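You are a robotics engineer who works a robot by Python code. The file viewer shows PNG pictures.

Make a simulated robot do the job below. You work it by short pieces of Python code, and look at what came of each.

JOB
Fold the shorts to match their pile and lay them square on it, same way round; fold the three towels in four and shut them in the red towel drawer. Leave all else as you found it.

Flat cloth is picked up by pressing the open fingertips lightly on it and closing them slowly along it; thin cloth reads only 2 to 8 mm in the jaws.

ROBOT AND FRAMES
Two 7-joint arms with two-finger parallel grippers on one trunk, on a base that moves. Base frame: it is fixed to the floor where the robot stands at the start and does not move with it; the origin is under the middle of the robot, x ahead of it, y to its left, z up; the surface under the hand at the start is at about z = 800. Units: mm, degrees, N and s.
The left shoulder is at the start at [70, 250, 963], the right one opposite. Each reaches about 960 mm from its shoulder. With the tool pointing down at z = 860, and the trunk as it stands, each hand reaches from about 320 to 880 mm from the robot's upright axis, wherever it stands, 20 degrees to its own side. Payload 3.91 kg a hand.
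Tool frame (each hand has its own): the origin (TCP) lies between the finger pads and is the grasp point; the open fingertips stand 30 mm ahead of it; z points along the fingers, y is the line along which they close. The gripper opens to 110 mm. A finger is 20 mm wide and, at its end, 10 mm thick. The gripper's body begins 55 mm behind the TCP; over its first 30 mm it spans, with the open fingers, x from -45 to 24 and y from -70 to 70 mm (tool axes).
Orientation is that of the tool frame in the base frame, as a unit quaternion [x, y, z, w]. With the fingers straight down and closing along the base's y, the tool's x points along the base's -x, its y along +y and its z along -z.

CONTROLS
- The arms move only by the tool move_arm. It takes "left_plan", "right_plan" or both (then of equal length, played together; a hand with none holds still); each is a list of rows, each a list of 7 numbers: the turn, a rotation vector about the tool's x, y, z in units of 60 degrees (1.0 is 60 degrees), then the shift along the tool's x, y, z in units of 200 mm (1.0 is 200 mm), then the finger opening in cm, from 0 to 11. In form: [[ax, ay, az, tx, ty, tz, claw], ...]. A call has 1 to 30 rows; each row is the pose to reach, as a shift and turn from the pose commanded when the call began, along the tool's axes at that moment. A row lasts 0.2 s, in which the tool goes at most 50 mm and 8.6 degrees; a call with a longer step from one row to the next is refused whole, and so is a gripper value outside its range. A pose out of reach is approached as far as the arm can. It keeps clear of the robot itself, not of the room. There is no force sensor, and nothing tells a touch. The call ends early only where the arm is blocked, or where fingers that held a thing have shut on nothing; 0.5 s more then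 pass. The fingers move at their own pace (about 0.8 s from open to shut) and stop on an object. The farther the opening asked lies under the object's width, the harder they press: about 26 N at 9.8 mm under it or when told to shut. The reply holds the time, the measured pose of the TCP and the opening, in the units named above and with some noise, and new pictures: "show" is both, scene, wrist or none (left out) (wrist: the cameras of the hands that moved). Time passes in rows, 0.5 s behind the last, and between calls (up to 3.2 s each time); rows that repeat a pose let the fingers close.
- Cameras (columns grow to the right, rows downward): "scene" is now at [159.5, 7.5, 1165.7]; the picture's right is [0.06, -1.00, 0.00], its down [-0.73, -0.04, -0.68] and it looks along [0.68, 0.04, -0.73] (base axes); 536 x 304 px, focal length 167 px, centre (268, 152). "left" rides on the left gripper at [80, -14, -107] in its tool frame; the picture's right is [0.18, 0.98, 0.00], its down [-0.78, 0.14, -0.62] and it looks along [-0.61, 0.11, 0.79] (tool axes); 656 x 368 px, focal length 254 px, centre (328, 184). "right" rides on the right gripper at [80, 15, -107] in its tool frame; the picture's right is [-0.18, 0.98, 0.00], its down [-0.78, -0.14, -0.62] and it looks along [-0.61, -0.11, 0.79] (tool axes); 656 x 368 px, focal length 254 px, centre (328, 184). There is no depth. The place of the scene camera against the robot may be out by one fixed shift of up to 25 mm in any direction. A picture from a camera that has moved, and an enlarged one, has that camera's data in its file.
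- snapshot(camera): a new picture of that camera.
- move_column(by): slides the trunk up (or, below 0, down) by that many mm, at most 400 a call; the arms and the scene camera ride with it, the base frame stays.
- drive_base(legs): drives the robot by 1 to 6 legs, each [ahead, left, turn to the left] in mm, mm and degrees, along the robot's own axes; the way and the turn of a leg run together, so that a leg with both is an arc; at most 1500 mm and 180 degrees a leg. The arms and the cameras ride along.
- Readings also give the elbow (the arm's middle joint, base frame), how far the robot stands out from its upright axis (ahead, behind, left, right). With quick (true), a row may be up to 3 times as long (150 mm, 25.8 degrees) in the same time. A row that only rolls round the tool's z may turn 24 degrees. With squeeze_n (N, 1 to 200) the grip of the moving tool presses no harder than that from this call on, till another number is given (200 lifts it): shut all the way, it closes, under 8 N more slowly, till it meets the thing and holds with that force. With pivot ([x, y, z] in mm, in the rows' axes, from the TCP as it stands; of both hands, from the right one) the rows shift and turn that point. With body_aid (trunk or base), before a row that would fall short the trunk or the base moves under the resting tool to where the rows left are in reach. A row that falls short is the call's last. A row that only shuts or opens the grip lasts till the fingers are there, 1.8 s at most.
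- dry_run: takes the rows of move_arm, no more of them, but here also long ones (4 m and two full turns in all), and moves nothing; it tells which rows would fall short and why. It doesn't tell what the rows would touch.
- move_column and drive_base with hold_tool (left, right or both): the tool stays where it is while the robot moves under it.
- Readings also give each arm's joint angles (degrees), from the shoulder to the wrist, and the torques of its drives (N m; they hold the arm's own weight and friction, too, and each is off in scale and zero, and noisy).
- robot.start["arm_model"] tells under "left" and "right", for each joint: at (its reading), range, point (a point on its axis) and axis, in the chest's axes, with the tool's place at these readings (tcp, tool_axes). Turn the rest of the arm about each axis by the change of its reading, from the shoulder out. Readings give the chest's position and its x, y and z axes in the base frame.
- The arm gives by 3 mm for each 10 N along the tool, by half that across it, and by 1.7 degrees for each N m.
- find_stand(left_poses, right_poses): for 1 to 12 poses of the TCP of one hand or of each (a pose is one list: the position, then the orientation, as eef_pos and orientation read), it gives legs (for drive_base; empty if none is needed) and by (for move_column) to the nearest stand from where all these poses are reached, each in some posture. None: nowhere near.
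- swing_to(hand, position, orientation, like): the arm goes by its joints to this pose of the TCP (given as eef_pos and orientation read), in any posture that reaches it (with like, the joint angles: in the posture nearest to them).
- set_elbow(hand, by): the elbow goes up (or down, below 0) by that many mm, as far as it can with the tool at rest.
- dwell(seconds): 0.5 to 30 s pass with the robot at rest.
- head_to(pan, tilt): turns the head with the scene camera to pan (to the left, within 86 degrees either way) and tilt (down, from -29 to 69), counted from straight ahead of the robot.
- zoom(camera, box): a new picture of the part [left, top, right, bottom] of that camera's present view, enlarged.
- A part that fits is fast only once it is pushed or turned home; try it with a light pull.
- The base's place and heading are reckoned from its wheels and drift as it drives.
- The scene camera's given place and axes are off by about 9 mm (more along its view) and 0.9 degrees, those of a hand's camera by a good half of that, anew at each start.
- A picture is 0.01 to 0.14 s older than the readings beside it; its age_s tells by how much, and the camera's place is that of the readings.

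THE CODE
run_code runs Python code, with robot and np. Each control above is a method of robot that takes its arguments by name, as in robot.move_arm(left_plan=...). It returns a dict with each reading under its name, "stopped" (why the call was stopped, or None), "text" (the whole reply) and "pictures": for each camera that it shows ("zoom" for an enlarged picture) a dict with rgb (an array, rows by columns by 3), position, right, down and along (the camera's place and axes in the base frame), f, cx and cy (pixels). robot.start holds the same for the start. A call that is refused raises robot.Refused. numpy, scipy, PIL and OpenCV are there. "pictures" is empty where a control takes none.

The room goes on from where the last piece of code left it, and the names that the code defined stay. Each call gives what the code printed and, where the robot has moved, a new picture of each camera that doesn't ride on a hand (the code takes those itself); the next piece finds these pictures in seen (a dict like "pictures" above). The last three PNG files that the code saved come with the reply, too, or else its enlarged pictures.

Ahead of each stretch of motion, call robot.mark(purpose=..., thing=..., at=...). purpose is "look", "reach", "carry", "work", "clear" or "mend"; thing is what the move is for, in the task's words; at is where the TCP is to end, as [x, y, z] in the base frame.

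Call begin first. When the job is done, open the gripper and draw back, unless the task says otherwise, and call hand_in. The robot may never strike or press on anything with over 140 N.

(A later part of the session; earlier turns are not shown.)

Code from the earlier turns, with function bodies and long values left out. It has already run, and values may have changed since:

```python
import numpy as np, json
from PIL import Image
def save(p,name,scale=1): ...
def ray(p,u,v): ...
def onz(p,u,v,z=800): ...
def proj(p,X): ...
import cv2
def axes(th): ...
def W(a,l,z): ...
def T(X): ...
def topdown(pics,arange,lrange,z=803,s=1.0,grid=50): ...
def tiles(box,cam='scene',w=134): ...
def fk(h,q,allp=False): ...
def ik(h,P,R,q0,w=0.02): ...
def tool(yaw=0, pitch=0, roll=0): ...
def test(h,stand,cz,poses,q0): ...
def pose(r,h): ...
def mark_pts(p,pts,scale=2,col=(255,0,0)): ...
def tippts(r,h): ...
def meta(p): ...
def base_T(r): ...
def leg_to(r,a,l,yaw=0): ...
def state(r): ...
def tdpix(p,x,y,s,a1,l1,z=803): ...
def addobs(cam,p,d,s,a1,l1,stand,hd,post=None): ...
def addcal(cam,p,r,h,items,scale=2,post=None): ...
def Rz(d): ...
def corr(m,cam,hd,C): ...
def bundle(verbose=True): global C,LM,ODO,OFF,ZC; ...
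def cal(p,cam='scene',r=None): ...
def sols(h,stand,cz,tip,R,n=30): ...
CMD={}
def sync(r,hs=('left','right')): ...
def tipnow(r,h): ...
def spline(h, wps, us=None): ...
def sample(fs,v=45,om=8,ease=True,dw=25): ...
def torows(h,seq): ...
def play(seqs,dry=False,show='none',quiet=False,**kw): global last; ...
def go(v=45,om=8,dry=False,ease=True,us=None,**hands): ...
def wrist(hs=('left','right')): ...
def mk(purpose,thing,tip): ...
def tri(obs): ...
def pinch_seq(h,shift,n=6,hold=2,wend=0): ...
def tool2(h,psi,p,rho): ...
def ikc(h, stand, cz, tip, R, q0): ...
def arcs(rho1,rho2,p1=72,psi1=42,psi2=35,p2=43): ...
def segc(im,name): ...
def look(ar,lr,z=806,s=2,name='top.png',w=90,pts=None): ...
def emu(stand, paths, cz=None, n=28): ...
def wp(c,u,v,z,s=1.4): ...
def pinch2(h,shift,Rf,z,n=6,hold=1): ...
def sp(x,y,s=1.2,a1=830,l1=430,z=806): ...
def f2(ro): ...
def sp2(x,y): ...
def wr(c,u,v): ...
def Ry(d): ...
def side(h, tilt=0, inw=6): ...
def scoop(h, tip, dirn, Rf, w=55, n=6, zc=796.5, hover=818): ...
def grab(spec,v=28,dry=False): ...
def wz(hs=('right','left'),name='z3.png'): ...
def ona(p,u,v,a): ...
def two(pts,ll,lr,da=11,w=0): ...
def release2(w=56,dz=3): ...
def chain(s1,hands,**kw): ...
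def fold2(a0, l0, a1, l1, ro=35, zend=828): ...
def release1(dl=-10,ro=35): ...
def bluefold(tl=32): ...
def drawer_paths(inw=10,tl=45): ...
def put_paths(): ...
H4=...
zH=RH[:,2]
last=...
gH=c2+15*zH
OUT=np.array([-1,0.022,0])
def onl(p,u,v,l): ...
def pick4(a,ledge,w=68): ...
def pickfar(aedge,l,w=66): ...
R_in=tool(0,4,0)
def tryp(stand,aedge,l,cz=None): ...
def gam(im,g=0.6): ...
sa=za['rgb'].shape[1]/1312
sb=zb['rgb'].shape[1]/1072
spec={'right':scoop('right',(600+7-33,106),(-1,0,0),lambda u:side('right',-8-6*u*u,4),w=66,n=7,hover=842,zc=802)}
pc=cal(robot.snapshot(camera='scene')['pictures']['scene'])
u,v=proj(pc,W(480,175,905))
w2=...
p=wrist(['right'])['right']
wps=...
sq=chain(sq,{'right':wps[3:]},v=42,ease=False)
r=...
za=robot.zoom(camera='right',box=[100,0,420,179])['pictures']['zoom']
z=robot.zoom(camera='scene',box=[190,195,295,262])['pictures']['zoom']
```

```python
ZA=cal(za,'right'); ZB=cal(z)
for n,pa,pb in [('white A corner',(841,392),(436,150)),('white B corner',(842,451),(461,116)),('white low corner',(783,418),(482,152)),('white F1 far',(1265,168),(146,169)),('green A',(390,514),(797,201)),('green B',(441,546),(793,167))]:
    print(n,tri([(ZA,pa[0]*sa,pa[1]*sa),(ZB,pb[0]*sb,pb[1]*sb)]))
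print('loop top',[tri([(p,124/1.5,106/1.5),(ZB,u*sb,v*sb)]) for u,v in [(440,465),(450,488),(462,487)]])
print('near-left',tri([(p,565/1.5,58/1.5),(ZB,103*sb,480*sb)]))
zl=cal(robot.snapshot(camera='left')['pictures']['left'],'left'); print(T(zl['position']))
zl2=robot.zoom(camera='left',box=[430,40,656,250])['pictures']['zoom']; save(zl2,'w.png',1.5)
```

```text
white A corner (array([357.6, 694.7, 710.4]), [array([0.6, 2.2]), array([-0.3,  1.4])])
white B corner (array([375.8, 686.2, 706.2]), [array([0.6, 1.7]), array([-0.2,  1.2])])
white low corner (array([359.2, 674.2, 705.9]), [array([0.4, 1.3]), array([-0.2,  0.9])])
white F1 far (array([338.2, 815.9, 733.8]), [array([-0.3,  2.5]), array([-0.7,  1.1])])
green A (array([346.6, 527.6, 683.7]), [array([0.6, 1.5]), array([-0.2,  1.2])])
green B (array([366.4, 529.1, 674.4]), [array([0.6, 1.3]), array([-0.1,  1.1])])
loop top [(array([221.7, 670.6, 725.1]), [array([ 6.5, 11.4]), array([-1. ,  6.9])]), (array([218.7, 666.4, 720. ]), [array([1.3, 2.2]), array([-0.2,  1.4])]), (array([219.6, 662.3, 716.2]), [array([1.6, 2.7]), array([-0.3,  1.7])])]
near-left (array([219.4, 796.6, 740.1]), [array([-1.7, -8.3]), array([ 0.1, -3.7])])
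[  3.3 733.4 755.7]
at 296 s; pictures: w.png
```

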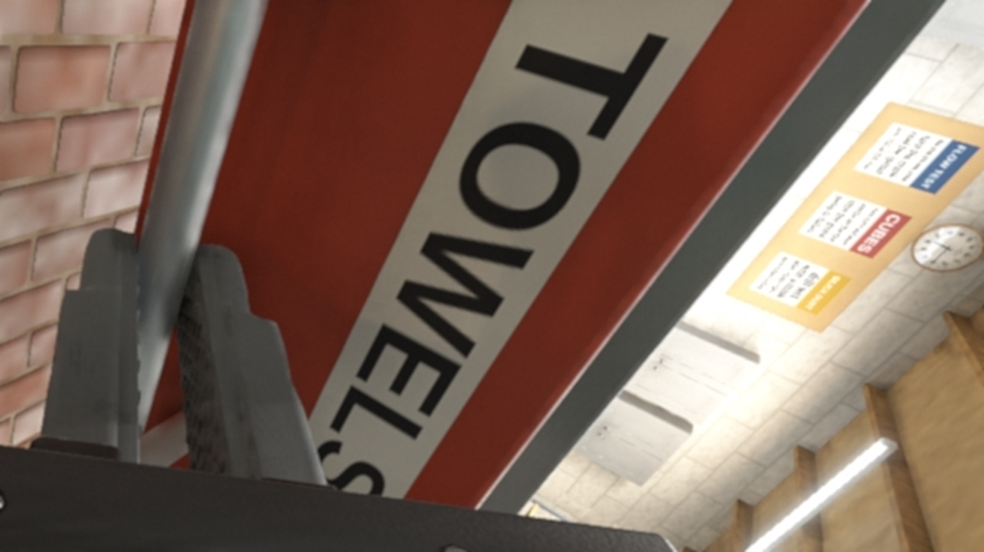

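```python
t0=CMD['left'][0].copy(); tE=np.array(gH)-4*np.array(OUT)
print(t0,tE)
steps=np.array([8,16,24,28,28,28,28,26,22,18,14,10,7,4,2.0]); uu=np.cumsum(steps)/steps.sum()
RL=CMD['left'][1]
fl=[(t0+(tE-t0)*u,RL,0.0) for u in uu]
fr=spline('right',[((325,520,930),tool(-8,4,0),70),((320,300,950),tool(-5,4,0),80)])
n=len(uu); wt=np.r_[0.5,np.ones(n-4),0.7,0.4,0.2]; ur=np.cumsum(wt)/wt.sum()
sq={'left':fl,'right':[fr(min(u,1.0)) for u in ur]}
r=play(sq,dry=True)
if 'every row' in r['text']:
    mk('work','red towel drawer',tE); r=play(sq)
zl=robot.snapshot(camera='left')['pictures']['left']; save(zl,'w.png',1.5)
z=robot.zoom(camera='scene',box=[165,165,315,250])['pictures']['zoom']; save(z,'z2.png',2)
```

```text
[120.9 657.9 677.5] [383.9 651.1 675.5]
15 rows; every row is in reach
t 299.8 stopped None base [-76.3 562.9  -0.2] chest z 1209.3
left tip [378.1 651.6 676.2] z [ 73.  -1. -68.] y [68. -2. 73.] w 11.9 q [  2.  25. -55. 111. -27. -67. -25.] tau [11.1 -1.   5.3  6.3 -1.2  1.3  0.4]
right tip [319.6 299.5 949.6] z [   7.   -1. -100.] y [  9. 100.   0.] w 77.9 q [  80.   65.  -87.  138. -101.   88. -102.] tau [10.   1.8  5.1  1.5 -0.1 -0.1  0.1]
left off cmd [-5.8  0.5  0.7]
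right off cmd [-0.4 -0.5 -0.4]
at 300 s; pictures: scene, w.png, z2.png
```

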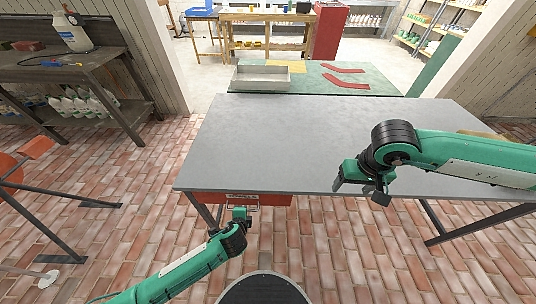

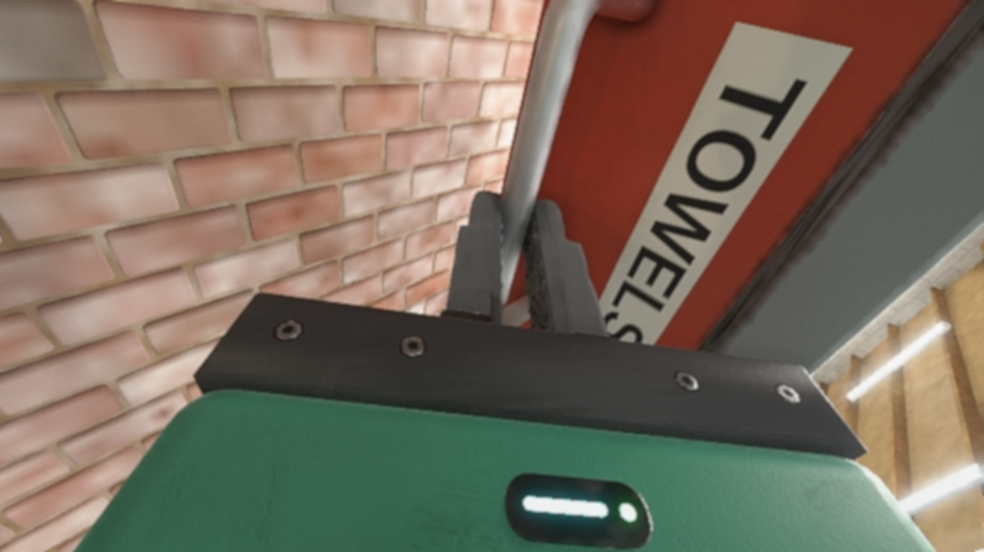

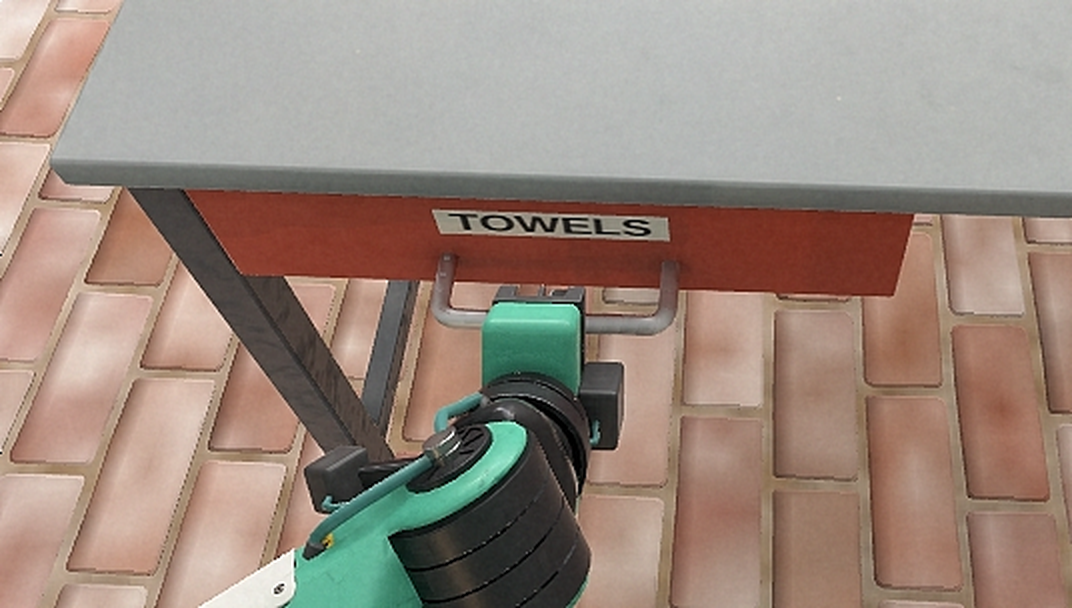

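```python
for k in ['H1','H2','H3','H4','D1','D2','b_','bc','ps']:
    v=globals()[k]
    if 'rgb' in v: print(k,T(v['position']),round(v['f']),T(v['along'])*100)
    else: print(k,v.keys())
ZB=cal(z)
print('now',T(ZB['position']))
for n,uv,zz in [('front bottom L',(242,274),650),('front bottom R',(894,296),650),('label BL',(437,235),712),('label BR',(668,241),712),('bar',(620,324),692),('table edge',(600,176),800)]:
    print(n,T(onz(ZB,uv[0]/2,uv[1]/2,zz)))
```

```text
H1 [ 264.1  619.9 1397.7] 596 [ 66.4  -0.5 -74.8]
H2 [ 142.8  677.  1397.6] 596 [ 66.4  -0.5 -74.8]
H3 dict_keys(['left', 'right'])
H4 [  82.9  550.7 1398.1] 596 [ 66.5  -0.7 -74.7]
D1 [  83.2  549.2 1398.1] 441 [ 66.5  -0.6 -74.7]
D2 [  83.1  549.6 1397.4] 409 [ 66.5  -0.6 -74.7]
b_ [  77.   560.4 1407.8] 890 [ 65.4  -0.2 -75.7]
bc [ 264.  -382.2 1397.3] 390 [ 66.3  -1.  -74.8]
ps [ 262.2 -384.  1398.5] 167 [ 66.4  -0.9 -74.8]
now [  80.1  548.5 1399. ]
front bottom L [419.9 865.  650. ]
front bottom R [410.8 437.1 650. ]
label BL [418.8 726.2 712. ]
label BR [416.8 583.3 712. ]
bar [372.4 610.9 692. ]
table edge [412.2 618.7 800. ]
at 300 s; pictures: none, as the robot has not moved
```

```python
A_=topdown([H4],(330,470),(420,900),z=712,s=2.5,grid=0); B_=topdown([ZB],(330,470),(420,900),z=712,s=2.5,grid=0)
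Image.fromarray(np.vstack([A_,B_])).save('z1.png')
g=lambda im: cv2.cvtColor(im,cv2.COLOR_RGB2GRAY).astype(float)
for name,(l0,l1) in {'label':(690,715),'panel':(480,540)}.items():
    c0,c1=int((900-l1)*2.5),int((900-l0)*2.5)
    for im in (A_,B_):
        pr=im[:,c0:c1].astype(float).mean(1); d=np.abs(np.diff(cv2.GaussianBlur(pr,(1,3),0),axis=0)).sum(1)
        idx=[i for i in range(1,len(d)-1) if d[i]>d[i-1] and d[i]>=d[i+1] and d[i]>10]
        print(name,[round(470-(i+.5)/2.5,1) for i in idx])
```

```text
label [457.8, 442.6, 439.8, 437.4, 435.0, 433.0, 426.6, 424.6, 421.8, 420.2, 392.6, 391.0, 376.2, 374.6, 372.6, 371.0, 364.2, 361.8]
label [462.2, 459.0, 443.0, 437.4, 435.0, 433.0, 430.6, 429.0, 424.2, 422.2, 419.4, 390.2, 388.6, 372.2, 370.2, 368.6, 365.0, 361.8, 359.8]
panel [457.4, 453.8, 439.0, 388.6, 386.6, 382.6, 380.2, 375.4, 373.8]
panel [457.8, 453.8, 439.4, 386.2, 384.2, 381.8, 379.4, 374.2, 372.6]
at 300 s; pictures: z1.png
```

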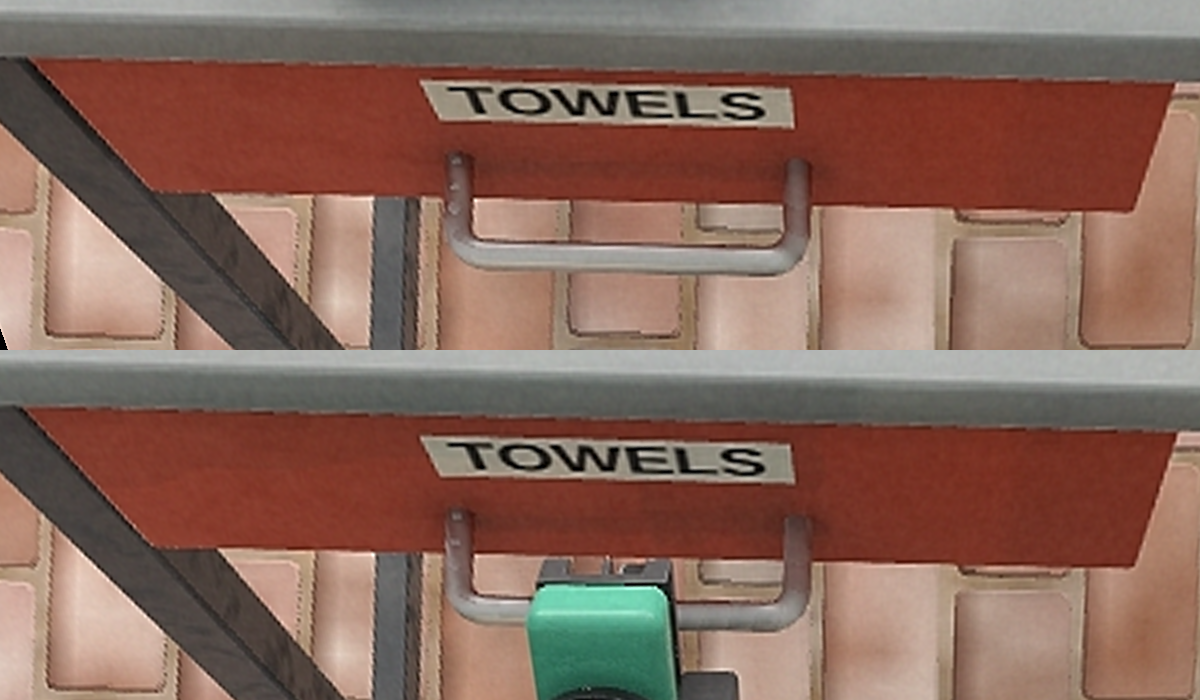

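```python
tE2=tE-5*np.array(OUT)
mk('work','red towel drawer',tE2)
r=play({'left':[(tE2,RL,0.0)]})
z=robot.zoom(camera='scene',box=[165,165,315,250])['pictures']['zoom']; ZB=cal(z)
B_=topdown([ZB],(330,470),(420,900),z=712,s=2.5,grid=0)
for name,(l0,l1) in {'panel':(480,540)}.items():
    c0,c1=int((900-l1)*2.5),int((900-l0)*2.5)
    for im in (A_,B_):
        pr=im[:,c0:c1].astype(float).mean(1); d=np.abs(np.diff(cv2.GaussianBlur(pr,(1,3),0),axis=0)).sum(1)
        print(name,[round(470-(i+.5)/2.5,1) for i in range(1,len(d)-1) if d[i]>d[i-1] and d[i]>=d[i+1] and d[i]>10])
Image.fromarray(np.vstack([A_,B_])).save('z1.png')
```

```text
t 300.3 stopped None base [-76.4 562.9  -0.1] chest z 1209.3
left tip [380.4 651.4 676.2] z [ 73.  -1. -68.] y [68. -2. 73.] w 11.9 q [  2.  25. -55. 110. -26. -67. -25.] tau [14.7 -1.4  7.1  5.8 -1.6  1.8  0.4]
right tip [319.1 299.5 949.8] z [   7.   -1. -100.] y [  9. 100.   0.] w 77.9 q [  80.   65.  -87.  138. -101.   88. -102.] tau [ 9.9  2.   5.2  1.8  0.  -0.2  0. ]
left off cmd [-8.4  0.4  0.6]
panel [457.4, 453.8, 439.0, 388.6, 386.6, 382.6, 380.2, 375.4, 373.8]
panel [457.8, 454.2, 439.0, 388.2, 386.6, 381.0, 379.0, 373.8, 372.6]
at 300 s; pictures: scene, z1.png
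```

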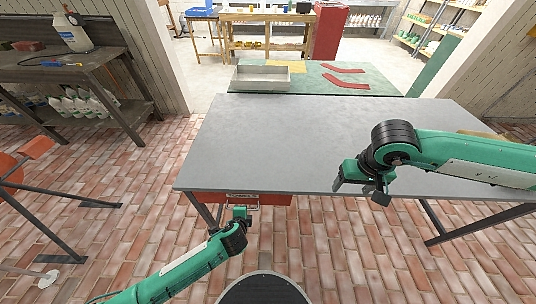

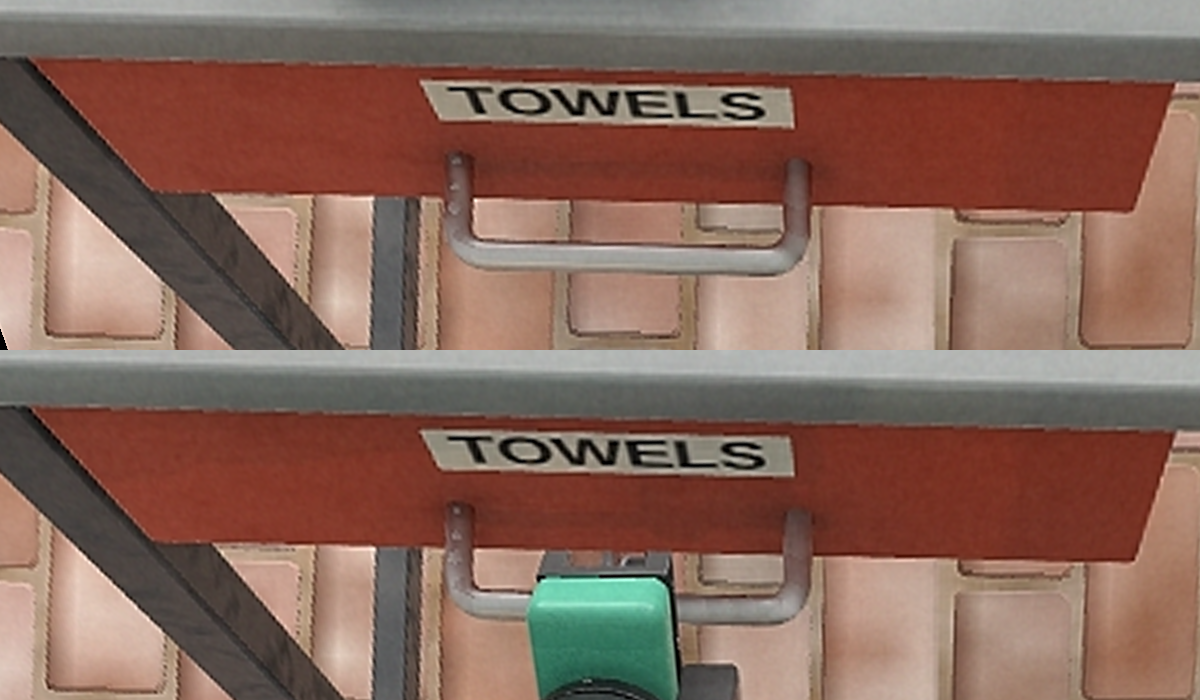

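```python
g0=np.array([381.,651.3,676.])
end=g0-120*np.array(zH)+[-20,0,0]
mk('clear','red towel drawer',end)
sq={'left':[(g0+[2,0,0],RL,20.),(g0,RL,34.),(g0-3*np.array(zH),RL,38.)]}
sq=chain(sq,{'left':[(g0-45*np.array(zH),None,40),(end,None,80)]},v=32)
r=play(sq,dry=True)
if 'every row' in r['text']: r=play(sq)
z=robot.zoom(camera='scene',box=[165,165,315,250])['pictures']['zoom']; ZB=cal(z)
B_=topdown([ZB],(330,470),(420,900),z=712,s=2.5,grid=0)
c0,c1=int((900-540)*2.5),int((900-480)*2.5)
for im in (A_,B_):
    pr=im[:,c0:c1].astype(float).mean(1); d=np.abs(np.diff(cv2.GaussianBlur(pr,(1,3),0),axis=0)).sum(1)
    print([round(470-(i+.5)/2.5,1) for i in range(1,len(d)-1) if d[i]>d[i-1] and d[i]>=d[i+1] and d[i]>10])
save(z,'z1.png',2)
save(robot.snapshot(camera='scene')['pictures']['scene'],'sc.png',2)
```

```text
9 rows; every row is in reach
t 302.7 stopped None base [-76.3 562.9  -0.2] chest z 1208.7
left tip [272.2 648.3 756.1] z [ 74.  -1. -67.] y [67. -1. 74.] w 80.3 q [ -8.  28. -60. 130. -36. -79. -27.] tau [ 1.   0.9  0.6  7.4 -0.8  0.3  0. ]
right tip [320.3 299.  949.2] z [   7.   -1. -100.] y [  9. 100.   0.] w 77.9 q [  80.   65.  -87.  138. -101.   88. -102.] tau [10.1  1.8  5.1  2.  -0.  -0.1  0.1]
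left off cmd [ 0.3 -0.2 -0.2]
[457.4, 453.8, 439.0, 388.6, 386.6, 382.6, 380.2, 375.4, 373.8]
[457.4, 453.8, 439.0, 386.6, 381.8, 379.8, 375.0]
at 303 s; pictures: scene, z1.png, sc.png
```

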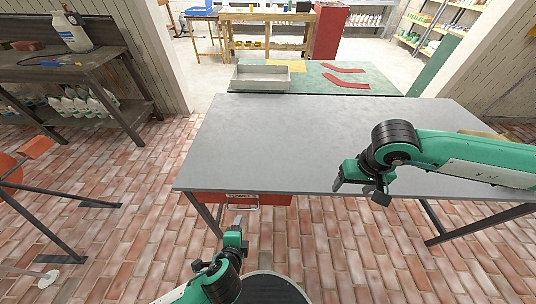

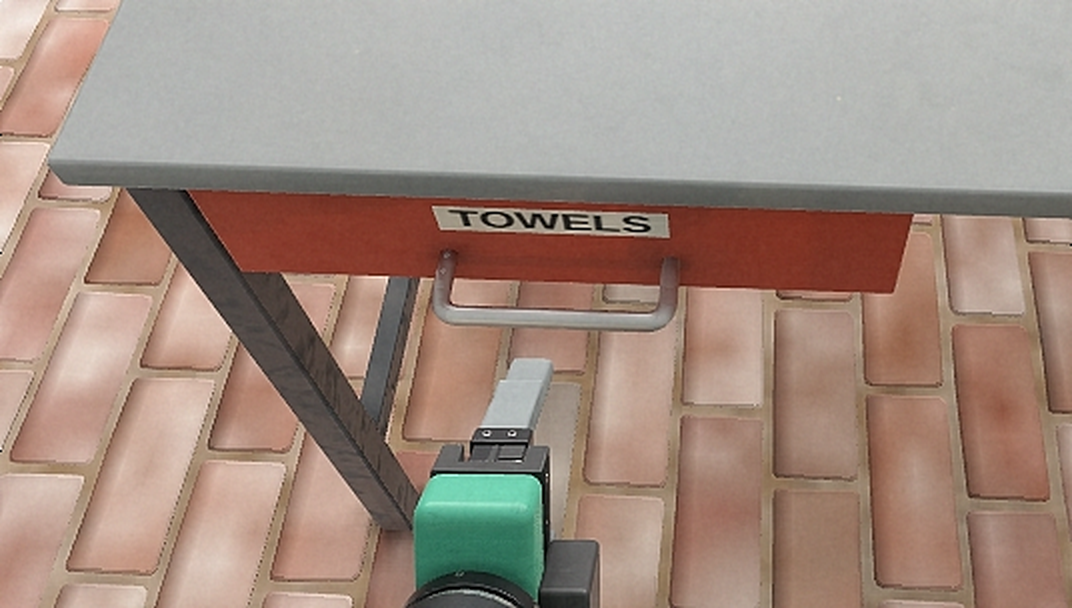

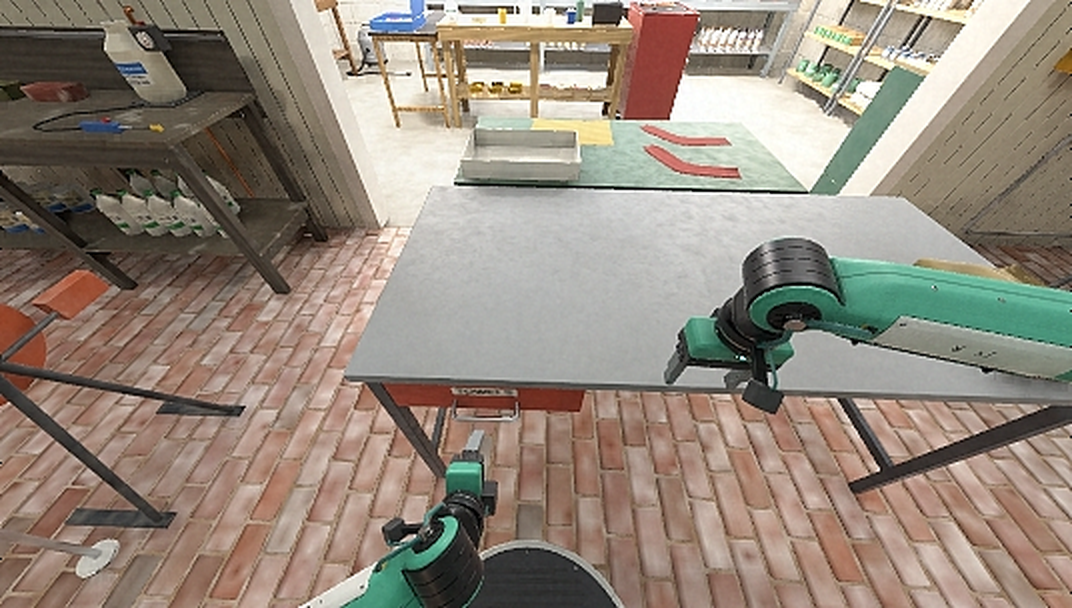

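```python
p=wrist(['right'])['right']; save(p,'w.png',1.5)
print(T(last['right_elbow']),T(last['left_elbow']))
z=robot.zoom(camera='right',box=[0,120,200,300])['pictures']['zoom']; save(z,'z1.png',1.5)
```

```text
[ 170.6  -45.  1178.9] [-51.6 982.  850.1]
at 303 s; pictures: w.png, z1.png
```

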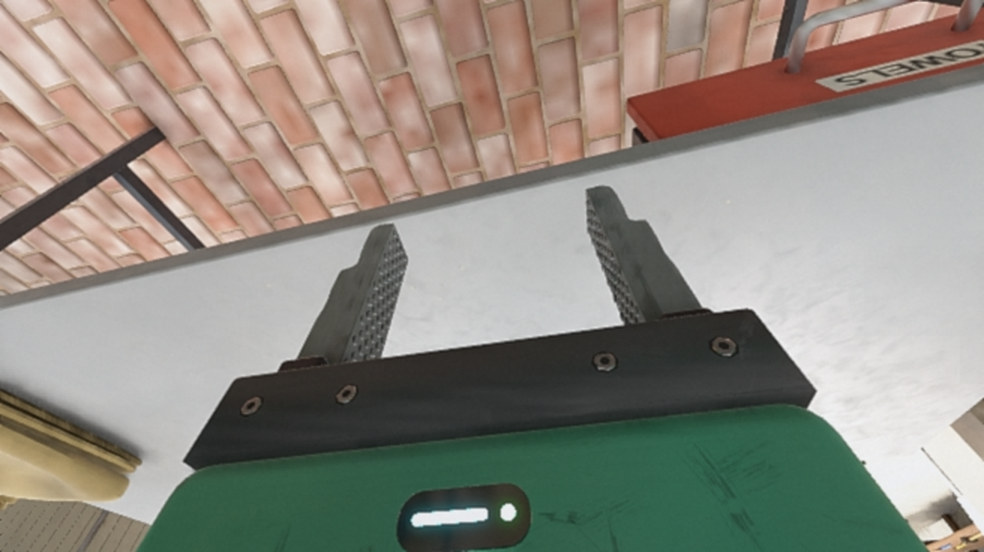

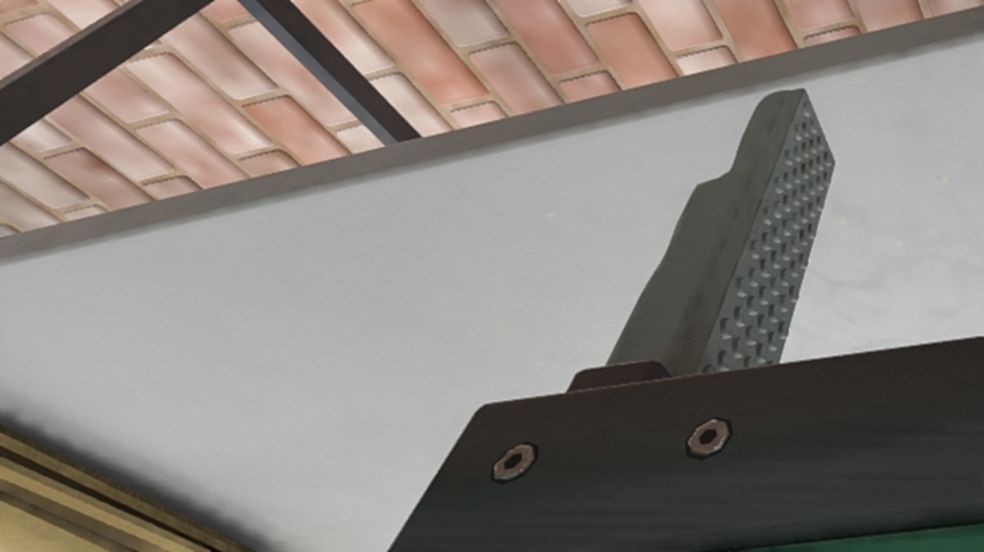

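Request:
hand_in()

```text
Handed in.
```

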